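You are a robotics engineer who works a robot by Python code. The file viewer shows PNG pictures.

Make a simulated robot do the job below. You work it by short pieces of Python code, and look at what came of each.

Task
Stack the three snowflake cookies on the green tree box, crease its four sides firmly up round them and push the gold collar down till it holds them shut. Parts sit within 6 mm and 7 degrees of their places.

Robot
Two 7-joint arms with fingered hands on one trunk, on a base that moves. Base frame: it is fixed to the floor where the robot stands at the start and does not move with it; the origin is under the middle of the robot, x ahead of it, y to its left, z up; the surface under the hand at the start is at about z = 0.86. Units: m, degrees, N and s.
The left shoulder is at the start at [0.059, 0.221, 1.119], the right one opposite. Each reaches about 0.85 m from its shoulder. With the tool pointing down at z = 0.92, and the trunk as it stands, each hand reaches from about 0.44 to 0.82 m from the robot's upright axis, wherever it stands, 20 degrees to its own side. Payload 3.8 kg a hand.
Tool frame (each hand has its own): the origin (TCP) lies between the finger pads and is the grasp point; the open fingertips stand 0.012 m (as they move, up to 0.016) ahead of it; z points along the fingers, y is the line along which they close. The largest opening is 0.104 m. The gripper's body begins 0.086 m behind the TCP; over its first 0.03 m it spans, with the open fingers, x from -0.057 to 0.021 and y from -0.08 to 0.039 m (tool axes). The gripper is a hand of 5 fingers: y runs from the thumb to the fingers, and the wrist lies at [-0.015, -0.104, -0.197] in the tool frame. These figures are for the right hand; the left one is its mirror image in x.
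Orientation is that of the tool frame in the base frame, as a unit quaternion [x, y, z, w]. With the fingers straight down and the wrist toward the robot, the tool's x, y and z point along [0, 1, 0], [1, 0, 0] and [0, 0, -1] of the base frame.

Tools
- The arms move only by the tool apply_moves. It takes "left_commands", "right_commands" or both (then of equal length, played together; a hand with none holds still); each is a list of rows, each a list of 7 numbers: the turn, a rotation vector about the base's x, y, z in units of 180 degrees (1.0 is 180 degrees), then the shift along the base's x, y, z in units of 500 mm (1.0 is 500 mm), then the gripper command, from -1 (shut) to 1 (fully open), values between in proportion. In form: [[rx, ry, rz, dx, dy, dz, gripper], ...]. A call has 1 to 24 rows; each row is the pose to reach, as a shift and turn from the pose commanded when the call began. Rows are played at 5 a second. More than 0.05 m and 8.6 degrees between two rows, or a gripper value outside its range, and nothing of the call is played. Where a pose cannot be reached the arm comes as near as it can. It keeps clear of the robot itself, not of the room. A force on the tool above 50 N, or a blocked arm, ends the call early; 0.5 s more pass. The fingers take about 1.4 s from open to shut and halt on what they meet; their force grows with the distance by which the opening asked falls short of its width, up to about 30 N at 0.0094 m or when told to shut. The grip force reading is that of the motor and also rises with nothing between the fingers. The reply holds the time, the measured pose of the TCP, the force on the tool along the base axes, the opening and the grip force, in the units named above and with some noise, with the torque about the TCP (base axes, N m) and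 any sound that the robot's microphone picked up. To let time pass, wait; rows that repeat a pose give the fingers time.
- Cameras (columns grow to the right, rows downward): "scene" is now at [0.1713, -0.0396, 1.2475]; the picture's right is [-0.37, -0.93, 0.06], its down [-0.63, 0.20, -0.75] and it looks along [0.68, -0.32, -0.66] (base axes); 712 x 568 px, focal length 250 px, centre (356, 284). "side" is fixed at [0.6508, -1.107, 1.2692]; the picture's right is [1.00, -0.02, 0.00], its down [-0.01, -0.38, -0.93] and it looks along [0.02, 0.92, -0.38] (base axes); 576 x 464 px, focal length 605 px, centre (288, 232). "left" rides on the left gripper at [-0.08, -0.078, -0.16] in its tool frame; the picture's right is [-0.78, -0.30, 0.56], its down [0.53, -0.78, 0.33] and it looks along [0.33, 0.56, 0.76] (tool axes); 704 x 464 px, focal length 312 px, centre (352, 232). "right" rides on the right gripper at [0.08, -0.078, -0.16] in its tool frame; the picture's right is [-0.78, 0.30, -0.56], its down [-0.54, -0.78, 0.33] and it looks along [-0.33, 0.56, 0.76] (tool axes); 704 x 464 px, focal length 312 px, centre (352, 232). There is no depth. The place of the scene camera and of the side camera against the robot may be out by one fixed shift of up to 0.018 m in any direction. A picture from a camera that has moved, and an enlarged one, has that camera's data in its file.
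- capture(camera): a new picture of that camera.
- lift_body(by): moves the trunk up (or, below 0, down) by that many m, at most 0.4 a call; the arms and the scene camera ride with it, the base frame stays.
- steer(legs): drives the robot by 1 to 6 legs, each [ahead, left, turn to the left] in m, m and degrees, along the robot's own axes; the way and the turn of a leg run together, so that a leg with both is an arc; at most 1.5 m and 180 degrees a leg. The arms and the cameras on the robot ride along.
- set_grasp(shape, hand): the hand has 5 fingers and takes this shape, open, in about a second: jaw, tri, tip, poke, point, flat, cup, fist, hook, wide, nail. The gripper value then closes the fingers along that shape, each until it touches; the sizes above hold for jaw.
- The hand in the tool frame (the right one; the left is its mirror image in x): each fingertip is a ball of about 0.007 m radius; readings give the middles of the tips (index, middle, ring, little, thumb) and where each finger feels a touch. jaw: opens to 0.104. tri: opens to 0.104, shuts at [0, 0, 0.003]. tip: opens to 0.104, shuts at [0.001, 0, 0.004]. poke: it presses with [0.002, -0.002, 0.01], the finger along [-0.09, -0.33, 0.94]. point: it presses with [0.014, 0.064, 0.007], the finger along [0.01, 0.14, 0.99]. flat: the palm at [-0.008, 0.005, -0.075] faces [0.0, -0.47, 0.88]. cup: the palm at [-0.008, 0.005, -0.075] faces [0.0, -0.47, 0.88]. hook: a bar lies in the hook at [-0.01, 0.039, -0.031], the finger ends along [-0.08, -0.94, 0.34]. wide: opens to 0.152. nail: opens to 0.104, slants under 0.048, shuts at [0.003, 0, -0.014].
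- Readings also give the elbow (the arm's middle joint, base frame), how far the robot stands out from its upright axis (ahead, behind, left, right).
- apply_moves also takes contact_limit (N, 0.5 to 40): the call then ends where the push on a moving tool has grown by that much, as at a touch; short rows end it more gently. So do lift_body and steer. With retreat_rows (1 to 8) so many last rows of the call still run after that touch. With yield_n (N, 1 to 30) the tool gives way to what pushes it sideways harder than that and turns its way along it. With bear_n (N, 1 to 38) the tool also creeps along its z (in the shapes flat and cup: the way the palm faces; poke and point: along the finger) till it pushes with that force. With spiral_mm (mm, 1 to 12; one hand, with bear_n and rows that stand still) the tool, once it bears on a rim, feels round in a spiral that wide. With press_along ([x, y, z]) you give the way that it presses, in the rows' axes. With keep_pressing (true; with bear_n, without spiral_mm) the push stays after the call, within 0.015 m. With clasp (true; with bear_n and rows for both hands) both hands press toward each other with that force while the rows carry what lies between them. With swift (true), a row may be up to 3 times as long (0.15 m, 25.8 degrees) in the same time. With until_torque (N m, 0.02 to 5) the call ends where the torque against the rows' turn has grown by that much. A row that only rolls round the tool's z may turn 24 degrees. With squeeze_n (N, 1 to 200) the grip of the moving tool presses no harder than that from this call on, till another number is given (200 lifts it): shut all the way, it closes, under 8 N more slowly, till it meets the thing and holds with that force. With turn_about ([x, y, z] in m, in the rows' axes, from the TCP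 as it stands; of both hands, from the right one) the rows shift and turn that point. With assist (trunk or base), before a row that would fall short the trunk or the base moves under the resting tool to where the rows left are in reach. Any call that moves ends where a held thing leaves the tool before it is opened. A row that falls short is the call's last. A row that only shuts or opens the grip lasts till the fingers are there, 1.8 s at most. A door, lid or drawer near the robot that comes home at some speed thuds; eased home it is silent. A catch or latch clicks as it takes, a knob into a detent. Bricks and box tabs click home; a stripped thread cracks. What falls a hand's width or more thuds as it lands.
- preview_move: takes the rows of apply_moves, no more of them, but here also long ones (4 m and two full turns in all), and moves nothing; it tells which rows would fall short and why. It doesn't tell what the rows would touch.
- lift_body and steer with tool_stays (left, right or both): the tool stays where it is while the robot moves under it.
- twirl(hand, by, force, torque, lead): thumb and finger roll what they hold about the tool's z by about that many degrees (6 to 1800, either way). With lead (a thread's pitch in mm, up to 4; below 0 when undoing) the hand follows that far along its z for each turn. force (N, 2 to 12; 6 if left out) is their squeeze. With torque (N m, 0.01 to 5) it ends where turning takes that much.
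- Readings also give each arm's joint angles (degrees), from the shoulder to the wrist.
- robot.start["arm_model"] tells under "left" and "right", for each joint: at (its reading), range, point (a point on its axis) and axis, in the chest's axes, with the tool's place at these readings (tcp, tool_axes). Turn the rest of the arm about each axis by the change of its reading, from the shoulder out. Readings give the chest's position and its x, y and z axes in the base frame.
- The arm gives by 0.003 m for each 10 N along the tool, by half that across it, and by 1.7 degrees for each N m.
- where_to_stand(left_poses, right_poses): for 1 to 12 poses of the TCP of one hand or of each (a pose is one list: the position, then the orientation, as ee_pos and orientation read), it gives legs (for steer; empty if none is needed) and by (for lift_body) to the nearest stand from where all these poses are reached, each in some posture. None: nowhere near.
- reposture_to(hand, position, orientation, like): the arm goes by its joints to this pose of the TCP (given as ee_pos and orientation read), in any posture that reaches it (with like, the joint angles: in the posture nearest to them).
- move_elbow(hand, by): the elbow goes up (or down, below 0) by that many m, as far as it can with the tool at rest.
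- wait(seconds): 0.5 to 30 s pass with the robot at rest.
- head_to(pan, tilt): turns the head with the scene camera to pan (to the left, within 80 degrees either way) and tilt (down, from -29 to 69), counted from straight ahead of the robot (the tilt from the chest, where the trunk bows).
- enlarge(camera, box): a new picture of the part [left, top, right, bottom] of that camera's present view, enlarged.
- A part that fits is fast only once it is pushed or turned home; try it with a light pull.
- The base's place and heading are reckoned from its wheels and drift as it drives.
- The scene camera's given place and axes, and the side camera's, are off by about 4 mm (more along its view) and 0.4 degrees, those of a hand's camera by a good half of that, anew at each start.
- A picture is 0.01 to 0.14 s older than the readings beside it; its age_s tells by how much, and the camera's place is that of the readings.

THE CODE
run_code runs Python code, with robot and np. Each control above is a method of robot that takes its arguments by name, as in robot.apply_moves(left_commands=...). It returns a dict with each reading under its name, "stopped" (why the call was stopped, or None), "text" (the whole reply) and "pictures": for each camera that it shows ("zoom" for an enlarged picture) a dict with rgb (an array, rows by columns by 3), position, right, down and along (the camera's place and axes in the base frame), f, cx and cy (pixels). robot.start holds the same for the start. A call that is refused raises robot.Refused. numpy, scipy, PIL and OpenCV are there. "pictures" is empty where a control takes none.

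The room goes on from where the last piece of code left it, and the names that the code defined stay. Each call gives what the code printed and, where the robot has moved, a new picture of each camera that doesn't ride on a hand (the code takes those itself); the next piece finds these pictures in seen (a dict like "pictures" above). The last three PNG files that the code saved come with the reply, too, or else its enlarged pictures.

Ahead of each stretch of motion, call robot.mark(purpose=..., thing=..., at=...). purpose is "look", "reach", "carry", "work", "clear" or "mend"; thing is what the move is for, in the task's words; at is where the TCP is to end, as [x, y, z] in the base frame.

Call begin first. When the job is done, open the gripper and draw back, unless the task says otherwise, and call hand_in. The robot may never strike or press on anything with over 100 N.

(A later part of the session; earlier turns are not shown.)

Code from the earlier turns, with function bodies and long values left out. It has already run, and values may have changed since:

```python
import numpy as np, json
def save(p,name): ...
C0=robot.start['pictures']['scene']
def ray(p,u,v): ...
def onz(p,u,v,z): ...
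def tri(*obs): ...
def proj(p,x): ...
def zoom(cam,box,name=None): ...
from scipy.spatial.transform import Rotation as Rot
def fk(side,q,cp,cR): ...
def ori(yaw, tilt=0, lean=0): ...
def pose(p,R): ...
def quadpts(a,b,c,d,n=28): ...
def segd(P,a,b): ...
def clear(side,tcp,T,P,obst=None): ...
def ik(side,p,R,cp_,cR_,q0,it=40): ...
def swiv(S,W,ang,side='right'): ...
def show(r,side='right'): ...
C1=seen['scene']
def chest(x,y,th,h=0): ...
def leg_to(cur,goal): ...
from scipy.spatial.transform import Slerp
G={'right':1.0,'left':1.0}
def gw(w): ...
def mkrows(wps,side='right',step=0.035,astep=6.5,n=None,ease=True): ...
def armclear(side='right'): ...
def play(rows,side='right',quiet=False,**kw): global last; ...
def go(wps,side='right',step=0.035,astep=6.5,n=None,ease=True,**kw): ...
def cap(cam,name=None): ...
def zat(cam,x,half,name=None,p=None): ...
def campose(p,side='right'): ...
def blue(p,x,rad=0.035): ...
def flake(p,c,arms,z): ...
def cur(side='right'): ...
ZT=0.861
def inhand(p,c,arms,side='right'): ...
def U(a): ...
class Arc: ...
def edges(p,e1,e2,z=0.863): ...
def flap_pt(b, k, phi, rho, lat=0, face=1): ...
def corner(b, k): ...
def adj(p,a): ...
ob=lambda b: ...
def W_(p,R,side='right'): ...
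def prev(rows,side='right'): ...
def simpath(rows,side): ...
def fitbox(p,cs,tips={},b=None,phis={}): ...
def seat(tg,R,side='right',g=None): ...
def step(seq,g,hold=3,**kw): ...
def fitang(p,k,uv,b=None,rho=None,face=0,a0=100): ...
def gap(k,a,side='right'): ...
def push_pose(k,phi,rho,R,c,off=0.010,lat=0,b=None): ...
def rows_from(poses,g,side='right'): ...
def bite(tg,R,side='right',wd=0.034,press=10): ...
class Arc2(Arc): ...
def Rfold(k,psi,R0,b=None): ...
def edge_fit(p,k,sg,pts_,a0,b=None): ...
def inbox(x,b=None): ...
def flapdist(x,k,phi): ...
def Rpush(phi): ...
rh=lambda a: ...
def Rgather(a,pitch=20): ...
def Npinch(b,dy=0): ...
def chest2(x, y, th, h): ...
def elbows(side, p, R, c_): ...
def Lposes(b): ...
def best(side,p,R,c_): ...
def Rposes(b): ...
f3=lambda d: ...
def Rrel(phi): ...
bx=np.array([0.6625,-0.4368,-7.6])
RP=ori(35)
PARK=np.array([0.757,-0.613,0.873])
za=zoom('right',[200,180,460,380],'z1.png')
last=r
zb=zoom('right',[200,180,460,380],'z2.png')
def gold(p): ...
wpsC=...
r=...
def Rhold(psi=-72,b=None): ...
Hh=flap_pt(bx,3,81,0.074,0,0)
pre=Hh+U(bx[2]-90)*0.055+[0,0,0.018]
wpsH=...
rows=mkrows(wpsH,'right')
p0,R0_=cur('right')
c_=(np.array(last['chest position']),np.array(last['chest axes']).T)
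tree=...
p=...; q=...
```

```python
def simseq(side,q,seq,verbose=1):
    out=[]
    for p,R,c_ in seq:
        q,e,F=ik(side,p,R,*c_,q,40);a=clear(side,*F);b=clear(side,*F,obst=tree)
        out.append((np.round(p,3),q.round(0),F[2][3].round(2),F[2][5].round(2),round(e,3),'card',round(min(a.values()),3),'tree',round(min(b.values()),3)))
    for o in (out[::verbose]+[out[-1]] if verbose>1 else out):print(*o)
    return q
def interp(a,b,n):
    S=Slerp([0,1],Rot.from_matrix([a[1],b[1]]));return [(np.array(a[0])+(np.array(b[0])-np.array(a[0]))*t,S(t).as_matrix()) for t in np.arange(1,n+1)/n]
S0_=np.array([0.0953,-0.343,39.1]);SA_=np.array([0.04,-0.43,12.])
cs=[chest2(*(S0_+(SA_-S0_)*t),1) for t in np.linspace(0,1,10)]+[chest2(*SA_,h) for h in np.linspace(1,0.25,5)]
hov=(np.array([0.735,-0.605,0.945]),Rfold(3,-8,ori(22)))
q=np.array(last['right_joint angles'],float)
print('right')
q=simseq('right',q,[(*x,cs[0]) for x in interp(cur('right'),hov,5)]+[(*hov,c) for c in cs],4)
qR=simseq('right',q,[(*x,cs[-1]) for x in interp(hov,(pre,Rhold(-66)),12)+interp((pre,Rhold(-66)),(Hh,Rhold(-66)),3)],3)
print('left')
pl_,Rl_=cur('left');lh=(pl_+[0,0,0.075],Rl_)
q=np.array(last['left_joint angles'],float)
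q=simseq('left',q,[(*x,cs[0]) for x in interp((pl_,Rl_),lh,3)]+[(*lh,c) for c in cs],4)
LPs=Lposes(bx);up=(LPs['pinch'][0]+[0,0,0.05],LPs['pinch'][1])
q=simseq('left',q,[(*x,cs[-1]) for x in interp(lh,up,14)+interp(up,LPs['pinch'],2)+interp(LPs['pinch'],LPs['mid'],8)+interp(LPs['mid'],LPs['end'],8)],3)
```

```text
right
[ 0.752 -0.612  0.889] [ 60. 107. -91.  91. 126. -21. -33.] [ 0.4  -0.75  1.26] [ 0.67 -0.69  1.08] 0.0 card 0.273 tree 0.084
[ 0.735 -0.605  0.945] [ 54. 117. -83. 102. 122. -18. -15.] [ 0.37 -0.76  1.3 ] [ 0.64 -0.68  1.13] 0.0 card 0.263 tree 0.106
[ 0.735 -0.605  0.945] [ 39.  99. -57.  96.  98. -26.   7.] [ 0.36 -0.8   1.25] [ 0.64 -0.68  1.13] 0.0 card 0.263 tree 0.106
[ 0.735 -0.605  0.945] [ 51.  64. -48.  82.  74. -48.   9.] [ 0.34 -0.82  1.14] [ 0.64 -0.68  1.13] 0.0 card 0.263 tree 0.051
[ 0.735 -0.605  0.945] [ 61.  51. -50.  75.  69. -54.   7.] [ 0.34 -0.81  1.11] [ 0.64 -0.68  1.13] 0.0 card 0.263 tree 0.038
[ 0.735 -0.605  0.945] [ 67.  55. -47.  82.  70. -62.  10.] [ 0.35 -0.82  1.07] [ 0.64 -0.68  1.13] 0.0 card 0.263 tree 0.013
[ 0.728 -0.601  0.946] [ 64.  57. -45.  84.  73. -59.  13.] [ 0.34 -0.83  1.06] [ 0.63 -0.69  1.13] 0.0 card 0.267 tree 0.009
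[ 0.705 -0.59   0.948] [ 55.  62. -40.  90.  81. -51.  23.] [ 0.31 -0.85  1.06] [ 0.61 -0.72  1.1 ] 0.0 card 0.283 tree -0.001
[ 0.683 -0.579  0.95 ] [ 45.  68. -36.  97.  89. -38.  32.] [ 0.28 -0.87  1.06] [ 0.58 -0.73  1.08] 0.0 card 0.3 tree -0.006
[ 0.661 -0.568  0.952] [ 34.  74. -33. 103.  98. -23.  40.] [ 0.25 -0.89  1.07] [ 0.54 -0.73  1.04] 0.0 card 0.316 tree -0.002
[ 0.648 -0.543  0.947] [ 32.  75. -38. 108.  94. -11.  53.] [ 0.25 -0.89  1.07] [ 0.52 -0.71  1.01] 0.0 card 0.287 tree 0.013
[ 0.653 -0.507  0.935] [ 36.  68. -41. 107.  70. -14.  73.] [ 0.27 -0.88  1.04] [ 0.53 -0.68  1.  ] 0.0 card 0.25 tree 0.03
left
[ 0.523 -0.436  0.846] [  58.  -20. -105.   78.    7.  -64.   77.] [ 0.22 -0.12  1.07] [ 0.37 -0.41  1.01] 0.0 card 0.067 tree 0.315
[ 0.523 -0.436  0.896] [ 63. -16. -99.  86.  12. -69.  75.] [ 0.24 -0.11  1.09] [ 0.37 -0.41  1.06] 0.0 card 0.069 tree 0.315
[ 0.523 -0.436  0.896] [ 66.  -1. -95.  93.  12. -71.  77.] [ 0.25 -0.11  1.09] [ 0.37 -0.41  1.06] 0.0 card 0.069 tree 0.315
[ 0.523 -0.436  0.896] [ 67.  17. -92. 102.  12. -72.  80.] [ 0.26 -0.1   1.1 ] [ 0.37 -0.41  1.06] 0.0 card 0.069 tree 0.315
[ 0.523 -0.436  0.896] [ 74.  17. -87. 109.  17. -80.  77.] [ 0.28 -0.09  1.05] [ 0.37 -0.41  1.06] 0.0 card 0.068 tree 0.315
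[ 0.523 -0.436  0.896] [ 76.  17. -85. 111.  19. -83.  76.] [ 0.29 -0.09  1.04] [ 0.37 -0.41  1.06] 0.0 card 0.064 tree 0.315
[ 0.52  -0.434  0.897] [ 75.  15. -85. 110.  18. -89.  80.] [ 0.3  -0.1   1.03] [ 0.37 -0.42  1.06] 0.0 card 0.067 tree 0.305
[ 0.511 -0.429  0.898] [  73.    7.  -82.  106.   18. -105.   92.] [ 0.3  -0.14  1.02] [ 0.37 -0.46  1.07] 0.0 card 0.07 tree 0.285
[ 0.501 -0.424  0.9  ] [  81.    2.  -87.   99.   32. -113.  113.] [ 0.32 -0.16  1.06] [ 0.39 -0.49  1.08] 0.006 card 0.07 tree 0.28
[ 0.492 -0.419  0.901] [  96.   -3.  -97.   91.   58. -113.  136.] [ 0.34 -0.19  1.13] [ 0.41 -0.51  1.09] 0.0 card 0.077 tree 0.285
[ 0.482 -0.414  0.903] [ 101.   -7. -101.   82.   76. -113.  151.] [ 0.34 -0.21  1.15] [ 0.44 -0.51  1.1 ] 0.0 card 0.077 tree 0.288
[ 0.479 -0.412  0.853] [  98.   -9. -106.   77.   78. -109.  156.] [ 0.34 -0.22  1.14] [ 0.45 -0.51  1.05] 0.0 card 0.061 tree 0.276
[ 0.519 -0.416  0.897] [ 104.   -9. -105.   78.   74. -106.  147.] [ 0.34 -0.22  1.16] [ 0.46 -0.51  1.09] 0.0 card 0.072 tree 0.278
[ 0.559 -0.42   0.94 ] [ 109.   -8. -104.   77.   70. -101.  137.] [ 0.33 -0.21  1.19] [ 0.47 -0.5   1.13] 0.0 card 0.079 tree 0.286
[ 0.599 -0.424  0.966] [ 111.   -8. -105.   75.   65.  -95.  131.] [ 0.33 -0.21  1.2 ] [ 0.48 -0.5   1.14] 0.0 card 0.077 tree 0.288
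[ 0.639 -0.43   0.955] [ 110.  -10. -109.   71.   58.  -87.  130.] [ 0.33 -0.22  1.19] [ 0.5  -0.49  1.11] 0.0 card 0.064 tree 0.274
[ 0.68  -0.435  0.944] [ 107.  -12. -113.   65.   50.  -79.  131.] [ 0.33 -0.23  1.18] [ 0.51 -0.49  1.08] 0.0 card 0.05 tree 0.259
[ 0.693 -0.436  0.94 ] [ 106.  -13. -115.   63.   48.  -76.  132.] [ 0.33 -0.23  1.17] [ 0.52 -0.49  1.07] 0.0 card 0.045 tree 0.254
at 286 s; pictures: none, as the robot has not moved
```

```python
for nm in ['C0','C1','C2','ZT','Z4','Z5','Z6']:
    o=globals()[nm]
    try: print(nm,o['rgb'].shape,np.round(o['position'],3),proj(o,np.array([0.43,-0.85,1.065])).round(0),proj(o,np.array([0.43,-0.85,0.861])).round(0))
    except Exception as e: print(nm,e)
save(C0,'z1.png');save(ZT,'z2.png');save(C1,'z3.png')
```

```text
C0 (568, 712, 3) [ 0.171 -0.04   1.248] [648. 198.] [586. 270.]
C1 (568, 712, 3) [ 0.127 -0.04   1.366] [596. 252.] [557. 310.]
C2 (568, 712, 3) [ 0.234 -0.252  1.366] [-4783. -3430.] [1879. 1844.]
ZT 'float' object is not subscriptable
Z4 (464, 704, 3) [ 0.352 -0.331  1.324] [1709.  668.] [1013.  522.]
Z5 (464, 704, 3) [ 0.352 -0.331  1.324] [1332. 1654.] [ 636. 1508.]
Z6 (464, 576, 3) [ 0.651 -1.107  1.269] [-462. 1253.] [-196. 2035.]
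Traceback (most recent call last):
  File "code126", line 6, in <module>
    save(C0,'z1.png');save(ZT,'z2.png');save(C1,'z3.png')
                      ~~~~^^^^^^^^^^^^^
  File "code1", line 9, in save
    Image.fromarray(np.asarray(p['rgb']).astype(np.uint8)).save(name)
                               ~^^^^^^^
TypeError: 'float' object is not subscriptable
at 286 s; pictures: z1.png
```

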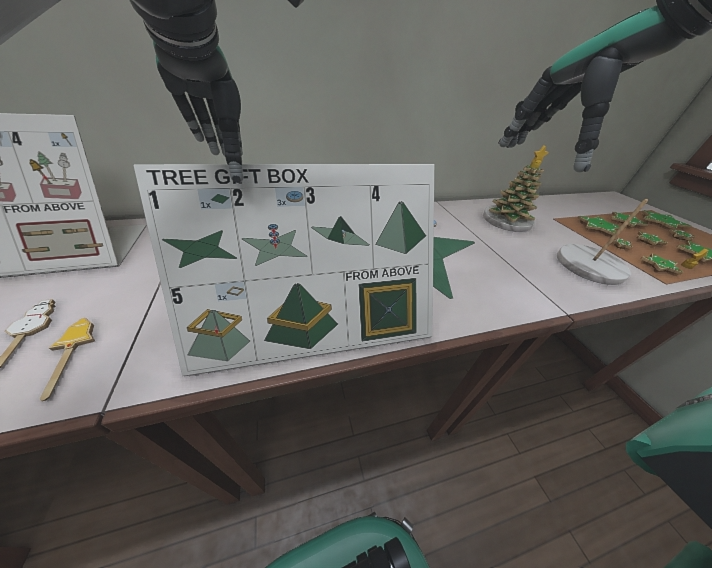

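```python
def raise_elbow(side,q,p,R,c_,dz):
    q=np.array(q,float);z0=fk(side,q,*c_)[2][3][2]
    for it in range(200):
        # null-space step
        J=np.zeros((6,7));t,T,P=fk(side,q,*c_);Je=np.zeros(7)
        for i in range(7):
            dq=np.zeros(7);dq[i]=0.1;t2,T2,P2=fk(side,q+dq,*c_);J[:3,i]=(t2-t);J[3:,i]=0.3*Rot.from_matrix(T2@T.T).as_rotvec();Je[i]=P2[3][2]-P[3][2]
        n=np.linalg.svd(J)[2][-1];s=np.sign(n@Je)*np.sign(dz)
        q2,e,F=ik(side,p,R,*c_,q+n*s*2,10)
        if (F[2][3][2]-P[3][2])*np.sign(dz)<1e-4:break
        q=q2
        if (F[2][3][2]-z0-dz)*np.sign(dz)>=0:break
    return q
for SA_ in (np.array([0.04,-0.43,12.]),np.array([0.05,-0.415,10.])):
  cs=[chest2(*(S0_+(SA_-S0_)*t),1) for t in np.linspace(0,1,10)]
  q=np.array(last['right_joint angles'],float)
  print('right',SA_)
  hov=(np.array([0.71,-0.595,0.95]),Rfold(3,-15,ori(12)))
  q=simseq('right',q,[(*x,cs[0]) for x in interp(cur('right'),hov,5)]+[(*hov,c) for c in cs],5)
  for dz in (0,0.06):
    q2=raise_elbow('right',q,*hov,cs[-1],dz) if dz else q
    print(' dz',dz)
    qR=simseq('right',q2,[(*x,cs[-1]) for x in interp(hov,(pre,Rhold(-60)),12)+interp((pre,Rhold(-60)),(Hh,Rhold(-60)),3)],5)
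  print('left')
  q=np.array(last['left_joint angles'],float)
  q=simseq('left',q,[(*x,cs[0]) for x in interp((pl_,Rl_),lh,3)]+[(*lh,c) for c in cs],12)
  q=simseq('left',q,[(*x,cs[-1]) for x in interp(lh,up,14)+interp(up,LPs['pinch'],2)+interp(LPs['pinch'],LPs['mid'],8)+interp(LPs['mid'],LPs['end'],8)],4)
```

```text
right [ 0.04 -0.43 12.  ]
[ 0.747 -0.61   0.89 ] [ 59. 108. -91.  92. 126. -20. -31.] [ 0.4  -0.75  1.26] [ 0.66 -0.69  1.08] 0.0 card 0.273 tree 0.084
[ 0.71  -0.595  0.95 ] [ 47. 122. -83. 110. 126.  -8.  -5.] [ 0.35 -0.76  1.33] [ 0.6  -0.68  1.13] 0.0 card 0.249 tree 0.108
[ 0.71  -0.595  0.95 ] [-26. 121. -10.  99. 117.  -3.  22.] [ 0.37 -0.77  1.34] [ 0.6  -0.68  1.13] 0.0 card 0.249 tree 0.108
[ 0.71  -0.595  0.95 ] [-57. 137.  25.  83. 121.  -9.  23.] [ 0.35 -0.79  1.31] [ 0.6  -0.68  1.13] 0.0 card 0.249 tree 0.108
 dz 0
[ 0.705 -0.592  0.95 ] [-58. 134.  27.  85. 122.  -8.  22.] [ 0.35 -0.8   1.31] [ 0.6  -0.69  1.12] 0.0 card 0.254 tree 0.106
[ 0.678 -0.578  0.952] [-64. 120.  40.  91. 139.  -4.   8.] [ 0.32 -0.85  1.27] [ 0.57 -0.71  1.11] 0.028 card 0.279 tree 0.091
[ 0.651 -0.564  0.953] [-58. 107.  39. 103. 159.  -3.   0.] [ 0.27 -0.89  1.25] [ 0.54 -0.73  1.15] 0.074 card 0.313 tree 0.085
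[ 0.653 -0.507  0.935] [-45. 118.  31. 108. 162.   4.   8.] [ 0.26 -0.88  1.3 ] [ 0.51 -0.69  1.2 ] 0.083 card 0.265 tree 0.147
 dz 0.06
[ 0.705 -0.592  0.95 ] [-55. 139.  19.  85. 162.  -5. -12.] [ 0.35 -0.78  1.32] [ 0.6  -0.69  1.12] 0.0 card 0.254 tree 0.106
[ 0.678 -0.578  0.952] [-64. 121.  36.  91. 162.  -4. -13.] [ 0.32 -0.84  1.27] [ 0.57 -0.71  1.09] 0.002 card 0.279 tree 0.085
[ 0.651 -0.564  0.953] [-26. 105.  15. 108. 156.  -2.   6.] [ 0.27 -0.89  1.25] [ 0.55 -0.73  1.21] 0.095 card 0.318 tree 0.12
[ 0.653 -0.507  0.935] [-42. 113.  29. 109. 162.   6.   5.] [ 0.3  -0.87  1.27] [ 0.55 -0.67  1.19] 0.09 card 0.254 tree 0.135
left
[ 0.523 -0.436  0.846] [  58.  -20. -105.   78.    7.  -64.   77.] [ 0.22 -0.12  1.07] [ 0.37 -0.41  1.01] 0.0 card 0.067 tree 0.315
[ 0.523 -0.436  0.896] [ 67.  17. -92. 102.  12. -72.  80.] [ 0.26 -0.1   1.1 ] [ 0.37 -0.41  1.06] 0.0 card 0.069 tree 0.315
[ 0.523 -0.436  0.896] [ 67.  17. -92. 102.  12. -72.  80.] [ 0.26 -0.1   1.1 ] [ 0.37 -0.41  1.06] 0.0 card 0.069 tree 0.315
[ 0.52  -0.434  0.897] [ 66.  15. -91. 101.  12. -78.  84.] [ 0.26 -0.11  1.09] [ 0.37 -0.42  1.06] 0.0 card 0.074 tree 0.305
[ 0.507 -0.427  0.899] [ 62.   6. -86.  95.  12. -98.  98.] [ 0.27 -0.16  1.08] [ 0.38 -0.47  1.07] 0.0 card 0.084 tree 0.281
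[ 0.495 -0.421  0.901] [  60.   -2.  -81.   85.   16. -113.  112.] [ 0.27 -0.2   1.07] [ 0.4  -0.5   1.09] 0.005 card 0.089 tree 0.286
[ 0.482 -0.414  0.903] [  79.   -8.  -96.   73.   55. -113.  144.] [ 0.31 -0.22  1.15] [ 0.44 -0.51  1.1 ] 0.0 card 0.087 tree 0.288
[ 0.492 -0.414  0.868] [  78.  -10. -101.   66.   58. -107.  146.] [ 0.3  -0.23  1.15] [ 0.45 -0.51  1.06] 0.0 card 0.083 tree 0.277
[ 0.545 -0.419  0.926] [  86.   -9. -101.   69.   54. -102.  136.] [ 0.31 -0.22  1.18] [ 0.46 -0.51  1.11] 0.0 card 0.088 tree 0.282
[ 0.599 -0.424  0.966] [  91.   -8. -102.   68.   49.  -93.  128.] [ 0.32 -0.22  1.21] [ 0.48 -0.5   1.14] 0.0 card 0.085 tree 0.288
[ 0.653 -0.431  0.951] [  89.  -12. -107.   58.   40.  -81.  128.] [ 0.31 -0.24  1.19] [ 0.5  -0.49  1.1 ] 0.0 card 0.071 tree 0.269
[ 0.693 -0.436  0.94 ] [  85.  -16. -111.   48.   34.  -70.  129.] [ 0.31 -0.26  1.18] [ 0.52 -0.49  1.07] 0.0 card 0.062 tree 0.254
right [ 0.05  -0.415 10.   ]
[ 0.747 -0.61   0.89 ] [ 59. 108. -91.  92. 126. -20. -31.] [ 0.4  -0.75  1.26] [ 0.66 -0.69  1.08] 0.0 card 0.273 tree 0.084
[ 0.71  -0.595  0.95 ] [ 47. 122. -83. 110. 126.  -8.  -5.] [ 0.35 -0.76  1.33] [ 0.6  -0.68  1.13] 0.0 card 0.249 tree 0.108
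[ 0.71  -0.595  0.95 ] [-26. 120.  -9.  99. 114.  -4.  23.] [ 0.37 -0.78  1.34] [ 0.6  -0.68  1.13] 0.0 card 0.249 tree 0.108
[ 0.71  -0.595  0.95 ] [-58. 135.  28.  84. 119. -10.  21.] [ 0.35 -0.79  1.31] [ 0.6  -0.68  1.13] 0.0 card 0.249 tree 0.108
 dz 0
[ 0.705 -0.592  0.95 ] [-59. 132.  30.  85. 120. -10.  21.] [ 0.34 -0.8   1.3 ] [ 0.6  -0.69  1.12] 0.0 card 0.254 tree 0.106
[ 0.678 -0.578  0.952] [-64. 120.  40.  91. 148.  -5.  -1.] [ 0.31 -0.84  1.27] [ 0.57 -0.71  1.11] 0.032 card 0.279 tree 0.094
[ 0.651 -0.564  0.953] [-37. 112.  25. 106. 156.  -7.  11.] [ 0.22 -0.9   1.28] [ 0.51 -0.75  1.21] 0.079 card 0.319 tree 0.125
[ 0.653 -0.507  0.935] [-42. 113.  30. 109. 162.   4.   6.] [ 0.29 -0.86  1.27] [ 0.55 -0.67  1.2 ] 0.088 card 0.254 tree 0.136
 dz 0.06
[ 0.705 -0.592  0.95 ] [-55. 138.  21.  85. 162.  -6. -14.] [ 0.35 -0.78  1.32] [ 0.6  -0.69  1.12] 0.0 card 0.254 tree 0.106
[ 0.678 -0.578  0.952] [-64. 121.  37.  91. 162.  -5. -14.] [ 0.32 -0.84  1.27] [ 0.57 -0.71  1.1 ] 0.013 card 0.279 tree 0.089
[ 0.651 -0.564  0.953] [-64. 105.  53. 101. 157.  -3.  -3.] [ 0.26 -0.88  1.27] [ 0.52 -0.73  1.14] 0.051 card 0.305 tree 0.09
[ 0.653 -0.507  0.935] [-60. 114.  42. 106. 161.   4.   6.] [ 0.27 -0.87  1.3 ] [ 0.52 -0.69  1.18] 0.064 card 0.26 tree 0.134
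left
[ 0.523 -0.436  0.846] [  58.  -20. -105.   78.    7.  -64.   77.] [ 0.22 -0.12  1.07] [ 0.37 -0.41  1.01] 0.0 card 0.067 tree 0.315
[ 0.523 -0.436  0.896] [ 66.  17. -92. 103.  11. -75.  82.] [ 0.28 -0.09  1.1 ] [ 0.37 -0.41  1.06] 0.0 card 0.069 tree 0.315
[ 0.523 -0.436  0.896] [ 66.  17. -92. 103.  11. -75.  82.] [ 0.28 -0.09  1.1 ] [ 0.37 -0.41  1.06] 0.0 card 0.069 tree 0.315
[ 0.52  -0.434  0.897] [ 65.  15. -91. 103.  11. -81.  86.] [ 0.28 -0.1   1.09] [ 0.37 -0.42  1.06] 0.0 card 0.074 tree 0.305
[ 0.507 -0.427  0.899] [  61.    6.  -86.   96.   11. -101.   99.] [ 0.29 -0.15  1.07] [ 0.38 -0.47  1.07] 0.0 card 0.084 tree 0.281
[ 0.495 -0.421  0.901] [  63.   -2.  -85.   86.   21. -113.  118.] [ 0.29 -0.19  1.08] [ 0.4  -0.5   1.09] 0.013 card 0.087 tree 0.286
[ 0.482 -0.414  0.903] [  80.   -7.  -98.   75.   59. -113.  148.] [ 0.32 -0.21  1.16] [ 0.44 -0.51  1.1 ] 0.0 card 0.084 tree 0.288
[ 0.492 -0.414  0.868] [  79.  -10. -103.   68.   61. -107.  150.] [ 0.32 -0.22  1.15] [ 0.45 -0.51  1.06] 0.0 card 0.075 tree 0.277
[ 0.545 -0.419  0.926] [  87.   -9. -103.   71.   57. -103.  140.] [ 0.33 -0.22  1.19] [ 0.46 -0.51  1.11] 0.0 card 0.081 tree 0.282
[ 0.599 -0.424  0.966] [  92.   -8. -104.   70.   52.  -94.  131.] [ 0.33 -0.21  1.21] [ 0.48 -0.5   1.14] 0.0 card 0.079 tree 0.288
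[ 0.653 -0.431  0.951] [  90.  -11. -109.   61.   43.  -83.  131.] [ 0.33 -0.23  1.2 ] [ 0.5  -0.49  1.1 ] 0.0 card 0.064 tree 0.269
[ 0.693 -0.436  0.94 ] [  87.  -15. -114.   52.   36.  -73.  132.] [ 0.33 -0.25  1.19] [ 0.52 -0.49  1.07] 0.0 card 0.053 tree 0.254
at 286 s; pictures: none, as the robot has not moved
```

```python
def family(side,q,p,R,c_,n=90,st=3):
    res=[]
    for sg in (1,-1):
        qq=np.array(q,float);nprev=None;part=[]
        for it in range(n):
            J=np.zeros((6,7));t,T,P=fk(side,qq,*c_)
            for i in range(7):
                dq=np.zeros(7);dq[i]=0.1;t2,T2,P2=fk(side,qq+dq,*c_);J[:3,i]=(t2-t);J[3:,i]=0.3*Rot.from_matrix(T2@T.T).as_rotvec()
            nv=np.linalg.svd(J)[2][-1]
            if nprev is None: nv=nv*sg*np.sign(nv[np.argmax(abs(nv))])
            elif nv@nprev<0: nv=-nv
            q2,e,F=ik(side,p,R,*c_,qq+nv*st,10)
            if e>1e-3 or np.linalg.norm(q2-qq)<0.3*st:break
            qq=q2;nprev=nv;part.append((qq.copy(),F))
        res=part[::-1] if sg==1 else res+part
    return res
def showfam(side,q,p,R,c_,k=6):
    q,e,F=ik(side,p,R,*c_,q,200);print('e',round(e,4))
    fam=family(side,q,p,R,c_)
    for qq,F in fam[::k]+fam[-1:]:
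        print('  ',qq.round(0),'E',F[2][3].round(2),'W',F[2][5].round(2),'card',round(min(clear(side,*F).values()),3),'tree',round(min(clear(side,*F,obst=tree).values()),3))
SA_=np.array([0.04,-0.43,12.]);cA=chest2(*SA_,1)
qn=np.array([50,50,-50,90,60,-40,40.])
print('hold-66');showfam('right',qn,Hh,Rhold(-66),cA,8)
print('hov');hov=(np.array([0.735,-0.605,0.945]),ori(22));showfam('right',qn,*hov,cA,8)
print('park');showfam('right',qn,PARK,RP,cA,8)
```

```text
hold-66
e 0.0002
   [ 30. -22.  45.  93.  35. -77.  -3.] E [ 0.23 -0.52  0.99] W [ 0.53 -0.68  1.  ] card 0.233 tree 0.127
   [ 22. -12.  32.  93.  44. -70.   6.] E [ 0.22 -0.57  0.96] W [ 0.53 -0.68  1.  ] card 0.25 tree 0.127
   [ 16.  -0.  20.  93.  54. -61.  15.] E [ 0.2  -0.63  0.95] W [ 0.53 -0.68  1.  ] card 0.25 tree 0.127
   [ 13.  13.   8.  93.  62. -50.  23.] E [ 0.2  -0.7   0.95] W [ 0.53 -0.68  1.  ] card 0.25 tree 0.117
   [ 12.  27.  -3.  93.  71. -39.  30.] E [ 0.21 -0.76  0.97] W [ 0.53 -0.68  1.  ] card 0.25 tree 0.096
   [ 15.  40. -16.  93.  78. -27.  36.] E [ 0.22 -0.8   1.01] W [ 0.53 -0.68  1.  ] card 0.25 tree 0.073
   [ 22.  51. -31.  93.  86. -17.  39.] E [ 0.24 -0.84  1.05] W [ 0.53 -0.68  1.  ] card 0.25 tree 0.055
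   [ 32.  58. -47.  93.  96.  -8.  39.] E [ 0.26 -0.85  1.08] W [ 0.53 -0.68  1.  ] card 0.25 tree 0.043
   [ 41.  61. -60.  93. 112.  -3.  27.] E [ 0.27 -0.86  1.11] W [ 0.53 -0.68  1.  ] card 0.25 tree 0.036
   [ 44.  62. -64.  93. 130.  -2.  11.] E [ 0.27 -0.86  1.11] W [ 0.53 -0.68  1.  ] card 0.25 tree 0.035
   [ 45.  62. -66.  93. 147.  -2.  -5.] E [ 0.28 -0.86  1.12] W [ 0.53 -0.68  1.  ] card 0.25 tree 0.034
   [ 46.  63. -68.  93. 164.  -1. -22.] E [ 0.28 -0.86  1.12] W [ 0.53 -0.68  1.  ] card 0.25 tree 0.033
   [ 47.  63. -68.  93. 177.  -1. -34.] E [ 0.28 -0.86  1.12] W [ 0.53 -0.68  1.  ] card 0.25 tree 0.033
   [ 48.  63. -70.  93. 194.  -1. -51.] E [ 0.28 -0.86  1.12] W [ 0.53 -0.68  1.  ] card 0.25 tree 0.033
   [ 49.  63. -71.  93. 211.  -2. -68.] E [ 0.28 -0.86  1.13] W [ 0.53 -0.68  1.  ] card 0.25 tree 0.032
   [ 50.  63. -72.  93. 220.  -2. -76.] E [ 0.28 -0.86  1.13] W [ 0.53 -0.68  1.  ] card 0.25 tree 0.032
hov
e 0.0
   [ 68. -21.  64.  72. -32. -75. -56.] E [ 0.35 -0.51  1.12] W [ 0.64 -0.66  1.14] card 0.186 tree 0.118
   [ 59. -15.  48.  72. -20. -79. -47.] E [ 0.34 -0.54  1.08] W [ 0.64 -0.66  1.14] card 0.205 tree 0.118
   [ 52.  -7.  33.  72.  -8. -81. -38.] E [ 0.34 -0.57  1.05] W [ 0.64 -0.66  1.14] card 0.235 tree 0.118
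   [ 47.   2.  19.  72.   5. -81. -28.] E [ 0.33 -0.62  1.04] W [ 0.64 -0.66  1.14] card 0.243 tree 0.118
   [ 45.  13.   6.  72.  19. -79. -19.] E [ 0.33 -0.66  1.03] W [ 0.64 -0.66  1.14] card 0.243 tree 0.118
   [ 45.  24.  -8.  72.  31. -75. -10.] E [ 0.33 -0.71  1.05] W [ 0.64 -0.66  1.14] card 0.243 tree 0.104
   [ 49.  34. -24.  72.  43. -69.  -2.] E [ 0.34 -0.75  1.07] W [ 0.64 -0.66  1.14] card 0.243 tree 0.073
   [ 55.  42. -40.  72.  54. -63.   4.] E [ 0.34 -0.78  1.1 ] W [ 0.64 -0.66  1.14] card 0.243 tree 0.056
   [ 64.  48. -57.  72.  63. -56.   9.] E [ 0.34 -0.8   1.14] W [ 0.64 -0.66  1.14] card 0.243 tree 0.059
   [ 76.  51. -78.  72.  73. -49.  13.] E [ 0.35 -0.8   1.17] W [ 0.64 -0.66  1.14] card 0.244 tree 0.077
   [ 88.  51. -96.  72.  81. -43.  15.] E [ 0.36 -0.8   1.2 ] W [ 0.64 -0.66  1.14] card 0.244 tree 0.099
   [  99.   49. -114.   72.   90.  -36.   16.] E [ 0.36 -0.8   1.24] W [ 0.64 -0.66  1.14] card 0.244 tree 0.118
   [ 109.   45. -131.   71.  102.  -29.   14.] E [ 0.37 -0.78  1.27] W [ 0.64 -0.66  1.14] card 0.243 tree 0.118
   [ 115.   40. -145.   71.  116.  -23.    9.] E [ 0.37 -0.76  1.29] W [ 0.64 -0.66  1.14] card 0.243 tree 0.118
   [ 115.   40. -145.   71.  116.  -23.    9.] E [ 0.37 -0.76  1.29] W [ 0.64 -0.66  1.14] card 0.243 tree 0.118
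park
e 0.0
   [ 92.  -5. 125.  48. -72. -52. -84.] E [ 0.4  -0.58  1.2 ] W [ 0.68 -0.69  1.07] card 0.239 tree 0.08
   [ 86.  -9. 109.  48. -58. -58. -81.] E [ 0.39 -0.57  1.18] W [ 0.68 -0.69  1.07] card 0.226 tree 0.08
   [ 78. -10.  92.  48. -45. -63. -76.] E [ 0.38 -0.56  1.15] W [ 0.68 -0.69  1.07] card 0.221 tree 0.08
   [ 71.  -9.  75.  48. -31. -67. -70.] E [ 0.38 -0.57  1.12] W [ 0.68 -0.69  1.07] card 0.226 tree 0.08
   [ 64.  -6.  58.  48. -17. -70. -63.] E [ 0.37 -0.58  1.1 ] W [ 0.68 -0.69  1.07] card 0.238 tree 0.08
   [ 58.  -1.  42.  48.  -3. -71. -56.] E [ 0.36 -0.6   1.08] W [ 0.68 -0.69  1.07] card 0.259 tree 0.08
   [ 54.   5.  26.  48.  11. -71. -49.] E [ 0.36 -0.63  1.06] W [ 0.68 -0.69  1.07] card 0.286 tree 0.08
   [ 51.  13.  10.  48.  25. -69. -42.] E [ 0.35 -0.66  1.06] W [ 0.68 -0.69  1.07] card 0.294 tree 0.08
   [ 51.  20.  -7.  48.  39. -65. -36.] E [ 0.35 -0.69  1.06] W [ 0.68 -0.69  1.07] card 0.294 tree 0.08
   [ 53.  28. -23.  48.  53. -60. -30.] E [ 0.35 -0.72  1.08] W [ 0.68 -0.69  1.07] card 0.294 tree 0.08
   [ 58.  34. -41.  48.  66. -54. -27.] E [ 0.36 -0.74  1.1 ] W [ 0.68 -0.69  1.07] card 0.294 tree 0.071
   [ 64.  38. -58.  48.  79. -49. -24.] E [ 0.36 -0.75  1.12] W [ 0.68 -0.69  1.07] card 0.294 tree 0.066
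   [ 72.  41. -78.  48.  94. -43. -24.] E [ 0.37 -0.76  1.15] W [ 0.68 -0.69  1.07] card 0.294 tree 0.071
   [ 80.  41. -95.  48. 108. -37. -25.] E [ 0.37 -0.76  1.17] W [ 0.68 -0.69  1.07] card 0.294 tree 0.079
   [  87.   40. -112.   48.  123.  -33.  -29.] E [ 0.38 -0.75  1.19] W [ 0.68 -0.69  1.07] card 0.294 tree 0.079
   [  93.   37. -126.   48.  139.  -29.  -35.] E [ 0.39 -0.74  1.21] W [ 0.68 -0.69  1.07] card 0.294 tree 0.08
   [  97.   34. -139.   48.  157.  -27.  -43.] E [ 0.39 -0.73  1.22] W [ 0.68 -0.69  1.07] card 0.294 tree 0.08
   [  98.   33. -143.   48.  162.  -27.  -46.] E [ 0.39 -0.73  1.23] W [ 0.68 -0.69  1.07] card 0.294 tree 0.08
at 286 s; pictures: none, as the robot has not moved
```

```python
hov=(np.array([0.73,-0.595,0.945]),ori(20))
q=np.array(last['right_joint angles'],float);c_=(np.array(last['chest position']),np.array(last['chest axes']).T)
q=simseq('right',q,[(*x,c_) for x in interp(cur('right'),hov,6)],6)
showfam('right',q,*hov,c_,5)
cs=[chest2(*(S0_+(SA_-S0_)*t),1) for t in np.linspace(0,1,20)]
for dz in (0,-0.12,-0.25):
    q2=raise_elbow('right',q,*hov,c_,dz) if dz else q
    print(dz);simseq('right',q2,[(*hov,c) for c in cs],5)
```

```text
[ 0.752 -0.611  0.886] [ 57. 107. -89.  92. 121. -21. -28.] [ 0.4  -0.75  1.26] [ 0.67 -0.68  1.08] 0.0 card 0.272 tree 0.088
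[ 0.73  -0.595  0.945] [ 38. 118. -70. 107.  92. -18.  20.] [ 0.38 -0.74  1.33] [ 0.64 -0.64  1.14] 0.0 card 0.23 tree 0.127
e 0.0
   [ 167.  145. -129.  107.   47.  -82.  -10.] E [ 0.34 -0.67  1.01] W [ 0.64 -0.64  1.14] card 0.23 tree 0.127
   [ 158.  139. -129.  107.   53.  -76.   -4.] E [ 0.33 -0.71  1.03] W [ 0.64 -0.64  1.14] card 0.23 tree 0.11
   [ 148.  134. -128.  107.   58.  -69.    1.] E [ 0.33 -0.73  1.07] W [ 0.64 -0.64  1.14] card 0.23 tree 0.09
   [ 138.  129. -125.  107.   63.  -62.    5.] E [ 0.33 -0.75  1.1 ] W [ 0.64 -0.64  1.14] card 0.23 tree 0.08
   [ 127.  124. -122.  107.   67.  -56.    8.] E [ 0.33 -0.77  1.14] W [ 0.64 -0.64  1.14] card 0.23 tree 0.083
   [ 115.  121. -116.  107.   71.  -50.   11.] E [ 0.34 -0.77  1.17] W [ 0.64 -0.64  1.14] card 0.23 tree 0.095
   [ 104.  118. -110.  107.   74.  -44.   13.] E [ 0.34 -0.78  1.2 ] W [ 0.64 -0.64  1.14] card 0.23 tree 0.11
   [  92.  117. -103.  107.   77.  -40.   15.] E [ 0.35 -0.78  1.23] W [ 0.64 -0.64  1.14] card 0.23 tree 0.125
   [ 80. 116. -96. 107.  80. -35.  17.] E [ 0.35 -0.77  1.25] W [ 0.64 -0.64  1.14] card 0.23 tree 0.127
   [ 68. 116. -89. 107.  82. -30.  18.] E [ 0.36 -0.77  1.27] W [ 0.64 -0.64  1.14] card 0.23 tree 0.127
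   [ 57. 116. -81. 107.  85. -26.  19.] E [ 0.37 -0.76  1.29] W [ 0.64 -0.64  1.14] card 0.23 tree 0.127
   [ 45. 117. -74. 107.  89. -21.  20.] E [ 0.38 -0.75  1.32] W [ 0.64 -0.64  1.14] card 0.23 tree 0.127
   [ 31. 120. -67. 107.  95. -15.  19.] E [ 0.39 -0.73  1.34] W [ 0.64 -0.64  1.14] card 0.23 tree 0.127
   [ 21. 122. -62. 107. 102. -10.  16.] E [ 0.4  -0.72  1.36] W [ 0.64 -0.64  1.14] card 0.23 tree 0.127
   [ 15. 124. -59. 107. 113.  -6.   8.] E [ 0.41 -0.71  1.37] W [ 0.64 -0.64  1.14] card 0.23 tree 0.127
   [ 12. 125. -58. 107. 124.  -5.  -1.] E [ 0.41 -0.7   1.38] W [ 0.64 -0.64  1.14] card 0.23 tree 0.127
   [ 10. 126. -57. 107. 135.  -4. -11.] E [ 0.41 -0.7   1.38] W [ 0.64 -0.64  1.14] card 0.23 tree 0.127
   [  9. 126. -57. 107. 146.  -3. -21.] E [ 0.42 -0.69  1.38] W [ 0.64 -0.64  1.14] card 0.23 tree 0.127
   [  8. 127. -56. 107. 156.  -3. -32.] E [ 0.42 -0.69  1.38] W [ 0.64 -0.64  1.14] card 0.23 tree 0.127
   [  7. 127. -56. 107. 167.  -3. -42.] E [ 0.42 -0.69  1.39] W [ 0.64 -0.64  1.14] card 0.23 tree 0.127
   [  6. 127. -56. 107. 178.  -3. -52.] E [ 0.42 -0.69  1.39] W [ 0.64 -0.64  1.14] card 0.23 tree 0.127
   [  6. 128. -55. 107. 189.  -3. -63.] E [ 0.42 -0.68  1.39] W [ 0.64 -0.64  1.14] card 0.23 tree 0.127
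   [  5. 128. -55. 107. 200.  -3. -73.] E [ 0.42 -0.68  1.39] W [ 0.64 -0.64  1.14] card 0.23 tree 0.127
   [  4. 128. -55. 107. 208.  -3. -81.] E [ 0.42 -0.68  1.39] W [ 0.64 -0.64  1.14] card 0.23 tree 0.127
0
[ 0.73  -0.595  0.945] [ 38. 118. -70. 107.  92. -18.  19.] [ 0.38 -0.74  1.33] [ 0.64 -0.64  1.14] 0.0 card 0.23 tree 0.127
[ 0.73  -0.595  0.945] [ 36. 102. -55. 102.  80. -32.  25.] [ 0.37 -0.79  1.27] [ 0.64 -0.64  1.14] 0.0 card 0.23 tree 0.127
[ 0.73  -0.595  0.945] [ 42.  80. -46.  94.  69. -48.  22.] [ 0.36 -0.81  1.19] [ 0.64 -0.64  1.14] 0.0 card 0.23 tree 0.081
[ 0.73  -0.595  0.945] [ 52.  60. -47.  84.  61. -57.  16.] [ 0.35 -0.8   1.13] [ 0.64 -0.64  1.14] 0.0 card 0.23 tree 0.051
[ 0.73  -0.595  0.945] [ 60.  46. -51.  74.  57. -60.  13.] [ 0.34 -0.79  1.12] [ 0.64 -0.64  1.14] 0.0 card 0.23 tree 0.055
-0.12
[ 0.73  -0.595  0.945] [ 101.  118. -108.  107.   75.  -43.   14.] [ 0.34 -0.78  1.21] [ 0.64 -0.64  1.14] 0.0 card 0.23 tree 0.114
[ 0.73  -0.595  0.945] [ 102.  100. -111.  102.   73.  -42.   21.] [ 0.36 -0.8   1.21] [ 0.64 -0.64  1.14] 0.0 card 0.23 tree 0.108
[ 0.73  -0.595  0.945] [ 101.   82. -112.   94.   75.  -40.   25.] [ 0.36 -0.81  1.23] [ 0.64 -0.64  1.14] 0.0 card 0.23 tree 0.112
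[ 0.73  -0.595  0.945] [  99.   64. -112.   84.   79.  -39.   26.] [ 0.37 -0.81  1.23] [ 0.64 -0.64  1.14] 0.0 card 0.23 tree 0.117
[ 0.73  -0.595  0.945] [  97.   50. -110.   74.   83.  -39.   23.] [ 0.36 -0.8   1.23] [ 0.64 -0.64  1.14] 0.0 card 0.23 tree 0.118
-0.25
[ 0.73  -0.595  0.945] [ 146.  132. -127.  107.   60.  -67.    2.] [ 0.33 -0.74  1.08] [ 0.64 -0.64  1.14] 0.0 card 0.23 tree 0.086
[ 0.73  -0.595  0.945] [ 148.  110. -145.  102.   65.  -55.   14.] [ 0.34 -0.79  1.15] [ 0.64 -0.64  1.14] 0.001 card 0.23 tree 0.066
[ 0.73  -0.595  0.945] [ 129.   78. -145.   94.   79.  -35.   27.] [ 0.37 -0.8   1.25] [ 0.64 -0.64  1.14] 0.0 card 0.23 tree 0.127
[ 0.73  -0.595  0.945] [ 118.   57. -140.   84.   90.  -29.   27.] [ 0.38 -0.79  1.28] [ 0.64 -0.64  1.14] 0.0 card 0.23 tree 0.127
[ 0.73  -0.595  0.945] [ 111.   44. -134.   74.   98.  -29.   23.] [ 0.37 -0.78  1.28] [ 0.64 -0.64  1.14] 0.0 card 0.23 tree 0.127
at 286 s; pictures: none, as the robot has not moved
```

```python
hov=(np.array([0.73,-0.595,0.965]),ori(20))
robot.mark(purpose='clear',thing='gold collar',at=[float(v) for v in hov[0]])
rr=[[0,0,0,0,0,0,0.45],[0,0,0,0,0,0.001,0.58]]+mkrows([((0.756,-0.612,0.885),RP,0.6),((0.75,-0.608,0.92),ori(32),0.55),(*hov,0.4)],'right',n=7)
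for r_ in rr[2:4]:r_[6]=0.6
pl_,Rl_=cur('left')
n=len(rr);u=np.arange(1,n+1)/n;u=0.5-0.5*np.cos(np.pi*u)
rl=[[0,0,0,0,0,0.082*t/.5,1.0] for t in u]
def play2(rl,rr,quiet=False,**kw):
    global last
    f=lambda rows:[[float(v) for v in r_] for r_ in rows]
    r=robot.apply_moves(left_commands=f(rl),right_commands=f(rr),**kw);last=r;G['left']=rl[-1][6];G['right']=rr[-1][6]
    if not quiet: show(r,'left');show(r,'right');print(armclear('left'),armclear('right'))
    return r
pv=robot.preview_move(left_commands=[[float(v) for v in r_] for r_ in rl],right_commands=[[float(v) for v in r_] for r_ in rr])['text'];print(pv[:300])
if pv.startswith('every row'):
    r=play2(rl,rr)
```

```text
every row is in reach
left fingertips at the last pose, as now bent (base frame): [[0.611, -0.453, 0.941], [0.622, -0.431, 0.938], [0.616, -0.409, 0.94], [0.592, -0.384, 0.948], [0.564, -0.477, 0.954]]
right fingertips at the last pose, as now bent (base frame): [[0.782, -0.568, 0.961], [0.787, -0.5
stopped None; t 289.1; left_ee_pos [0.5222, -0.4341, 0.8945]; left_orientation [0.732, 0.673, 0.072, 0.074]; left_contact_force [0.3, 0.1, -0.2]; left_wrist_torque [0.01, 0.01, -0.02]; left_gripper_width 0.0001; left_gripper_force 0.0; left_joint angles [52.2, -19.1, -93.1, 84.1, 7.0, -71.6, 63.1]; left_elbow [0.2128, -0.1259, 1.0481]; 
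stopped None; t 289.1; right_ee_pos [0.7299, -0.594, 0.9646]; right_orientation [0.57, 0.822, 0.002, -0.002]; right_contact_force [0.3, 0.5, 0.7]; right_wrist_torque [-0.01, 0.0, -0.01]; right_gripper_width 0.1059; right_gripper_force 0.1; right_joint angles [41.9, 120.1, -70.0, 108.3, 96.3, -21.4, 14.9]; right_elbow [0.3722, -0.747, 1.3309]; 
{'up': 0.187, 'fore': 0.081, 'hand': 0.068, 'cam': 0.104, 'elbow': 0.177} {'up': 0.272, 'fore': 0.305, 'hand': 0.306, 'cam': 0.23, 'elbow': 0.427}
at 289 s; pictures: scene, side
```

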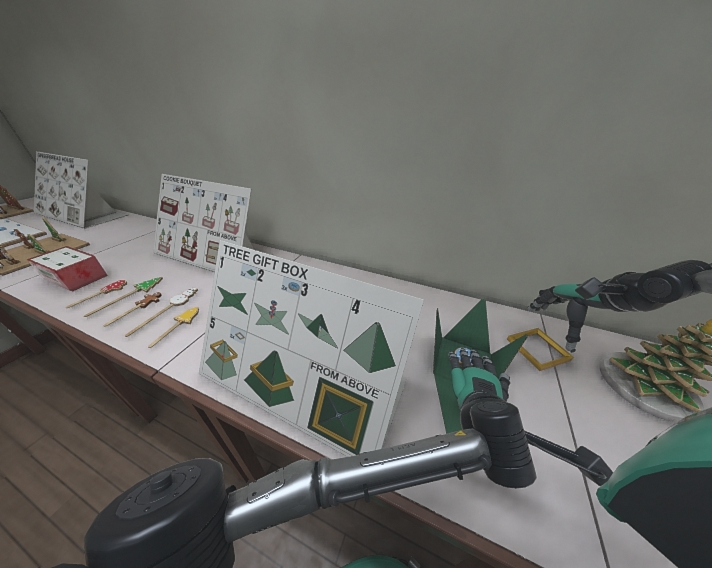

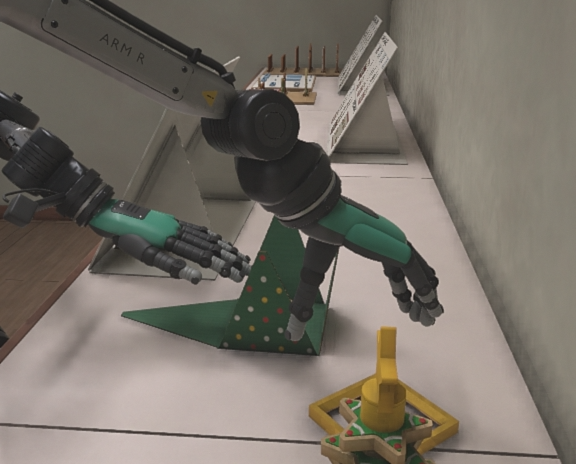

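```python
b_now=last['robot x, y, heading'];leg=leg_to(b_now,[0.037,-0.43,12.]);print(b_now,leg)
robot.mark(purpose='reach',thing='near side of the tree box',at=[0.47,-0.41,0.853])
r=robot.steer(legs=[leg],tool_stays='both');last=r
show(r,'left');show(r,'right');print(r['robot x, y, heading'],r['chest position'],armclear('left'))
```

```text
[0.0953, -0.343, 39.1] [-0.09096735312533728, -0.05384803541332556, -27.1]
stopped None; t 293.6; left_ee_pos [0.5227, -0.4336, 0.8947]; left_orientation [0.734, 0.671, 0.071, 0.077]; left_contact_force [-0.3, 0.3, 0.6]; left_wrist_torque [0.01, 0.0, -0.03]; left_gripper_width 0.0001; left_gripper_force 0.0; left_joint angles [54.7, 15.7, -78.6, 101.0, 8.8, -74.0, 66.8]; left_elbow [0.2347, -0.1109, 1.0501]; 
stopped None; t 293.6; right_ee_pos [0.7311, -0.5925, 0.9652]; right_orientation [0.571, 0.821, -0.001, -0.003]; right_contact_force [0.0, 0.0, 0.1]; right_wrist_torque [0.01, -0.04, -0.02]; right_gripper_width 0.1059; right_gripper_force 0.0; right_joint angles [61.0, 44.8, -48.3, 74.3, 56.4, -63.2, 11.6]; right_elbow [0.3475, -0.7846, 1.1214]; 
[0.0419, -0.43, 12.0] [0.0278, -0.4328, 1.23] {'up': 0.17, 'fore': 0.076, 'hand': 0.066, 'cam': 0.101, 'elbow': 0.16}
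at 294 s; pictures: scene, side
```

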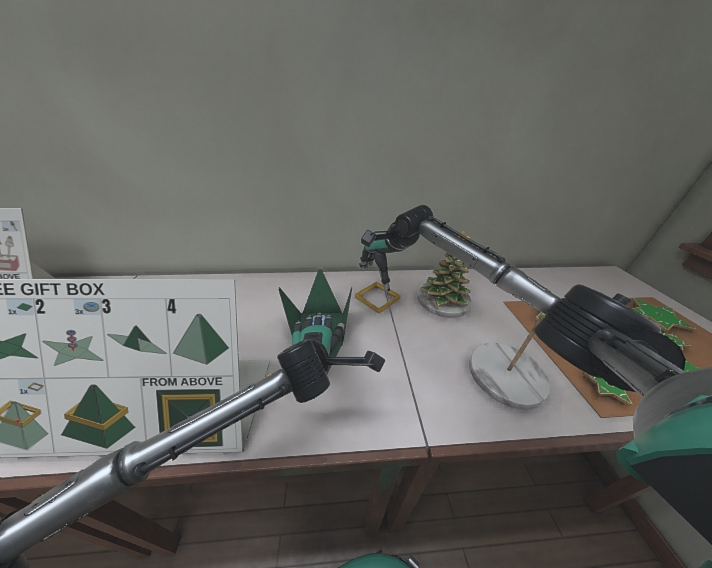

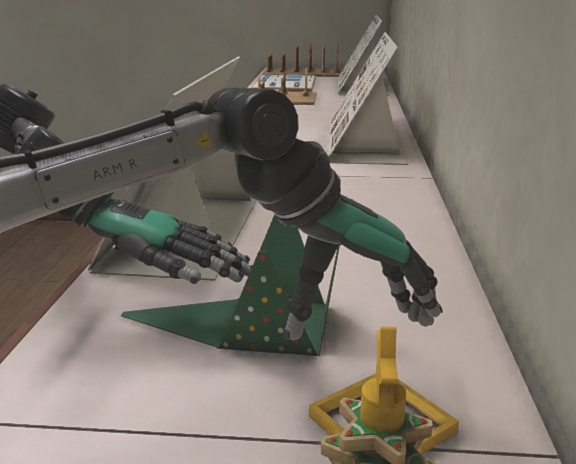

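```python
pr=cap('right');pl=cap('left','left.png')
z=zat('right',[0.655,-0.44,0.9],150,'z1.png',pr)
ps=cap('scene');print('pole base',(onz(ps,510,368,0.88)).round(3),'collar',onz(ps,378,298,0.868).round(3))
save(pr,'right.png')
```

```text
pole base [ 0.456 -0.868  0.88 ] collar [ 0.764 -0.632  0.868]
at 294 s; pictures: left.png, z1.png, right.png
```

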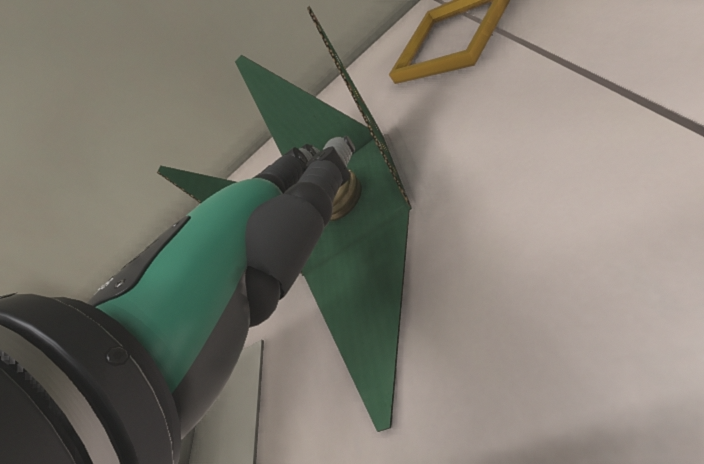

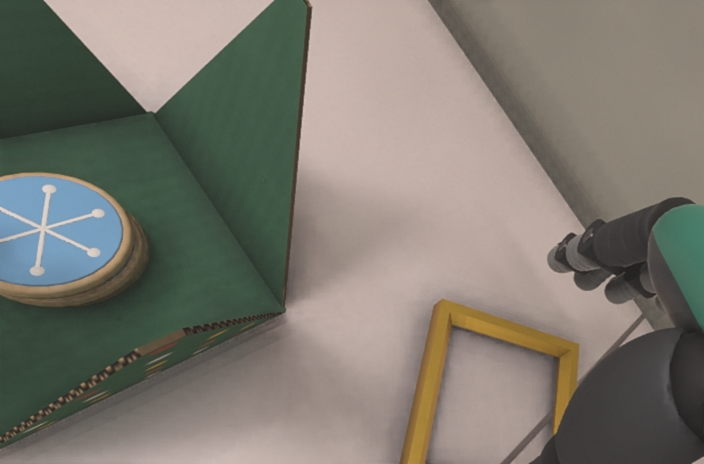

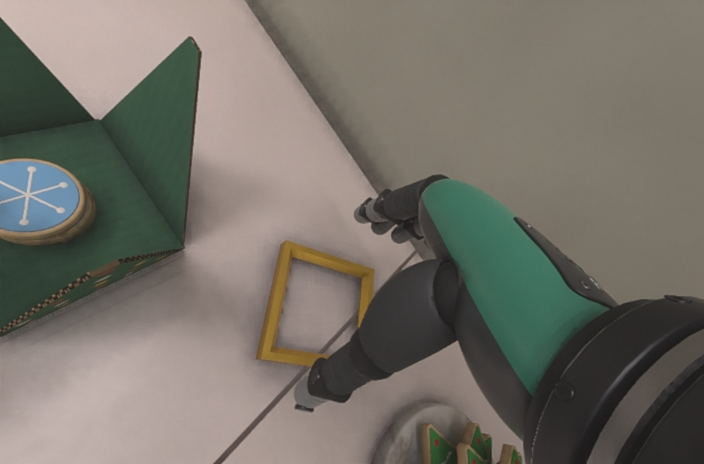

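```python
b1,res=fitbox(z,{0:(151,112),3:(285,311)});print(b1,res)
b2,res=fitbox(pl,{2:(410,208)},tips={2:(385,430)},phis={2:0});print(b2,res)
print('top',inbox(onz(z,43,229,0.8935),b1))
print('R',fitang(z,3,(161,342),b1,a0=85),fitang(pl,3,(310,9),b2,a0=85),'F',fitang(pl,0,(239,58),b2,a0=85),'L',fitang(pl,1,(160,169),b2,a0=85))
print(edges(pl,[(410,208),(391,428)],[(303,275),(378,430)]))
```

```text
[ 0.6551 -0.4347 -7.719 ] [ 0.1  0.7 -0.3 -0.6]
[ 0.6529 -0.4331 -7.9468] [-0.2 -0.8 -0.1  0.4]
top [-0.0027  0.0013  0.0315]
R (np.float64(81.0), array([ 2.5, -1.7])) (np.float64(80.6), array([-2.3, -3.2])) F (np.float64(80.4), array([-1.5, -2. ])) L (np.float64(77.3), array([-3. , -1.4]))
(array([ 0.447 , -0.4043,  0.863 ]), np.float64(171.85517947269935), np.float64(21.402447967004804))
at 294 s; pictures: none, as the robot has not moved
```

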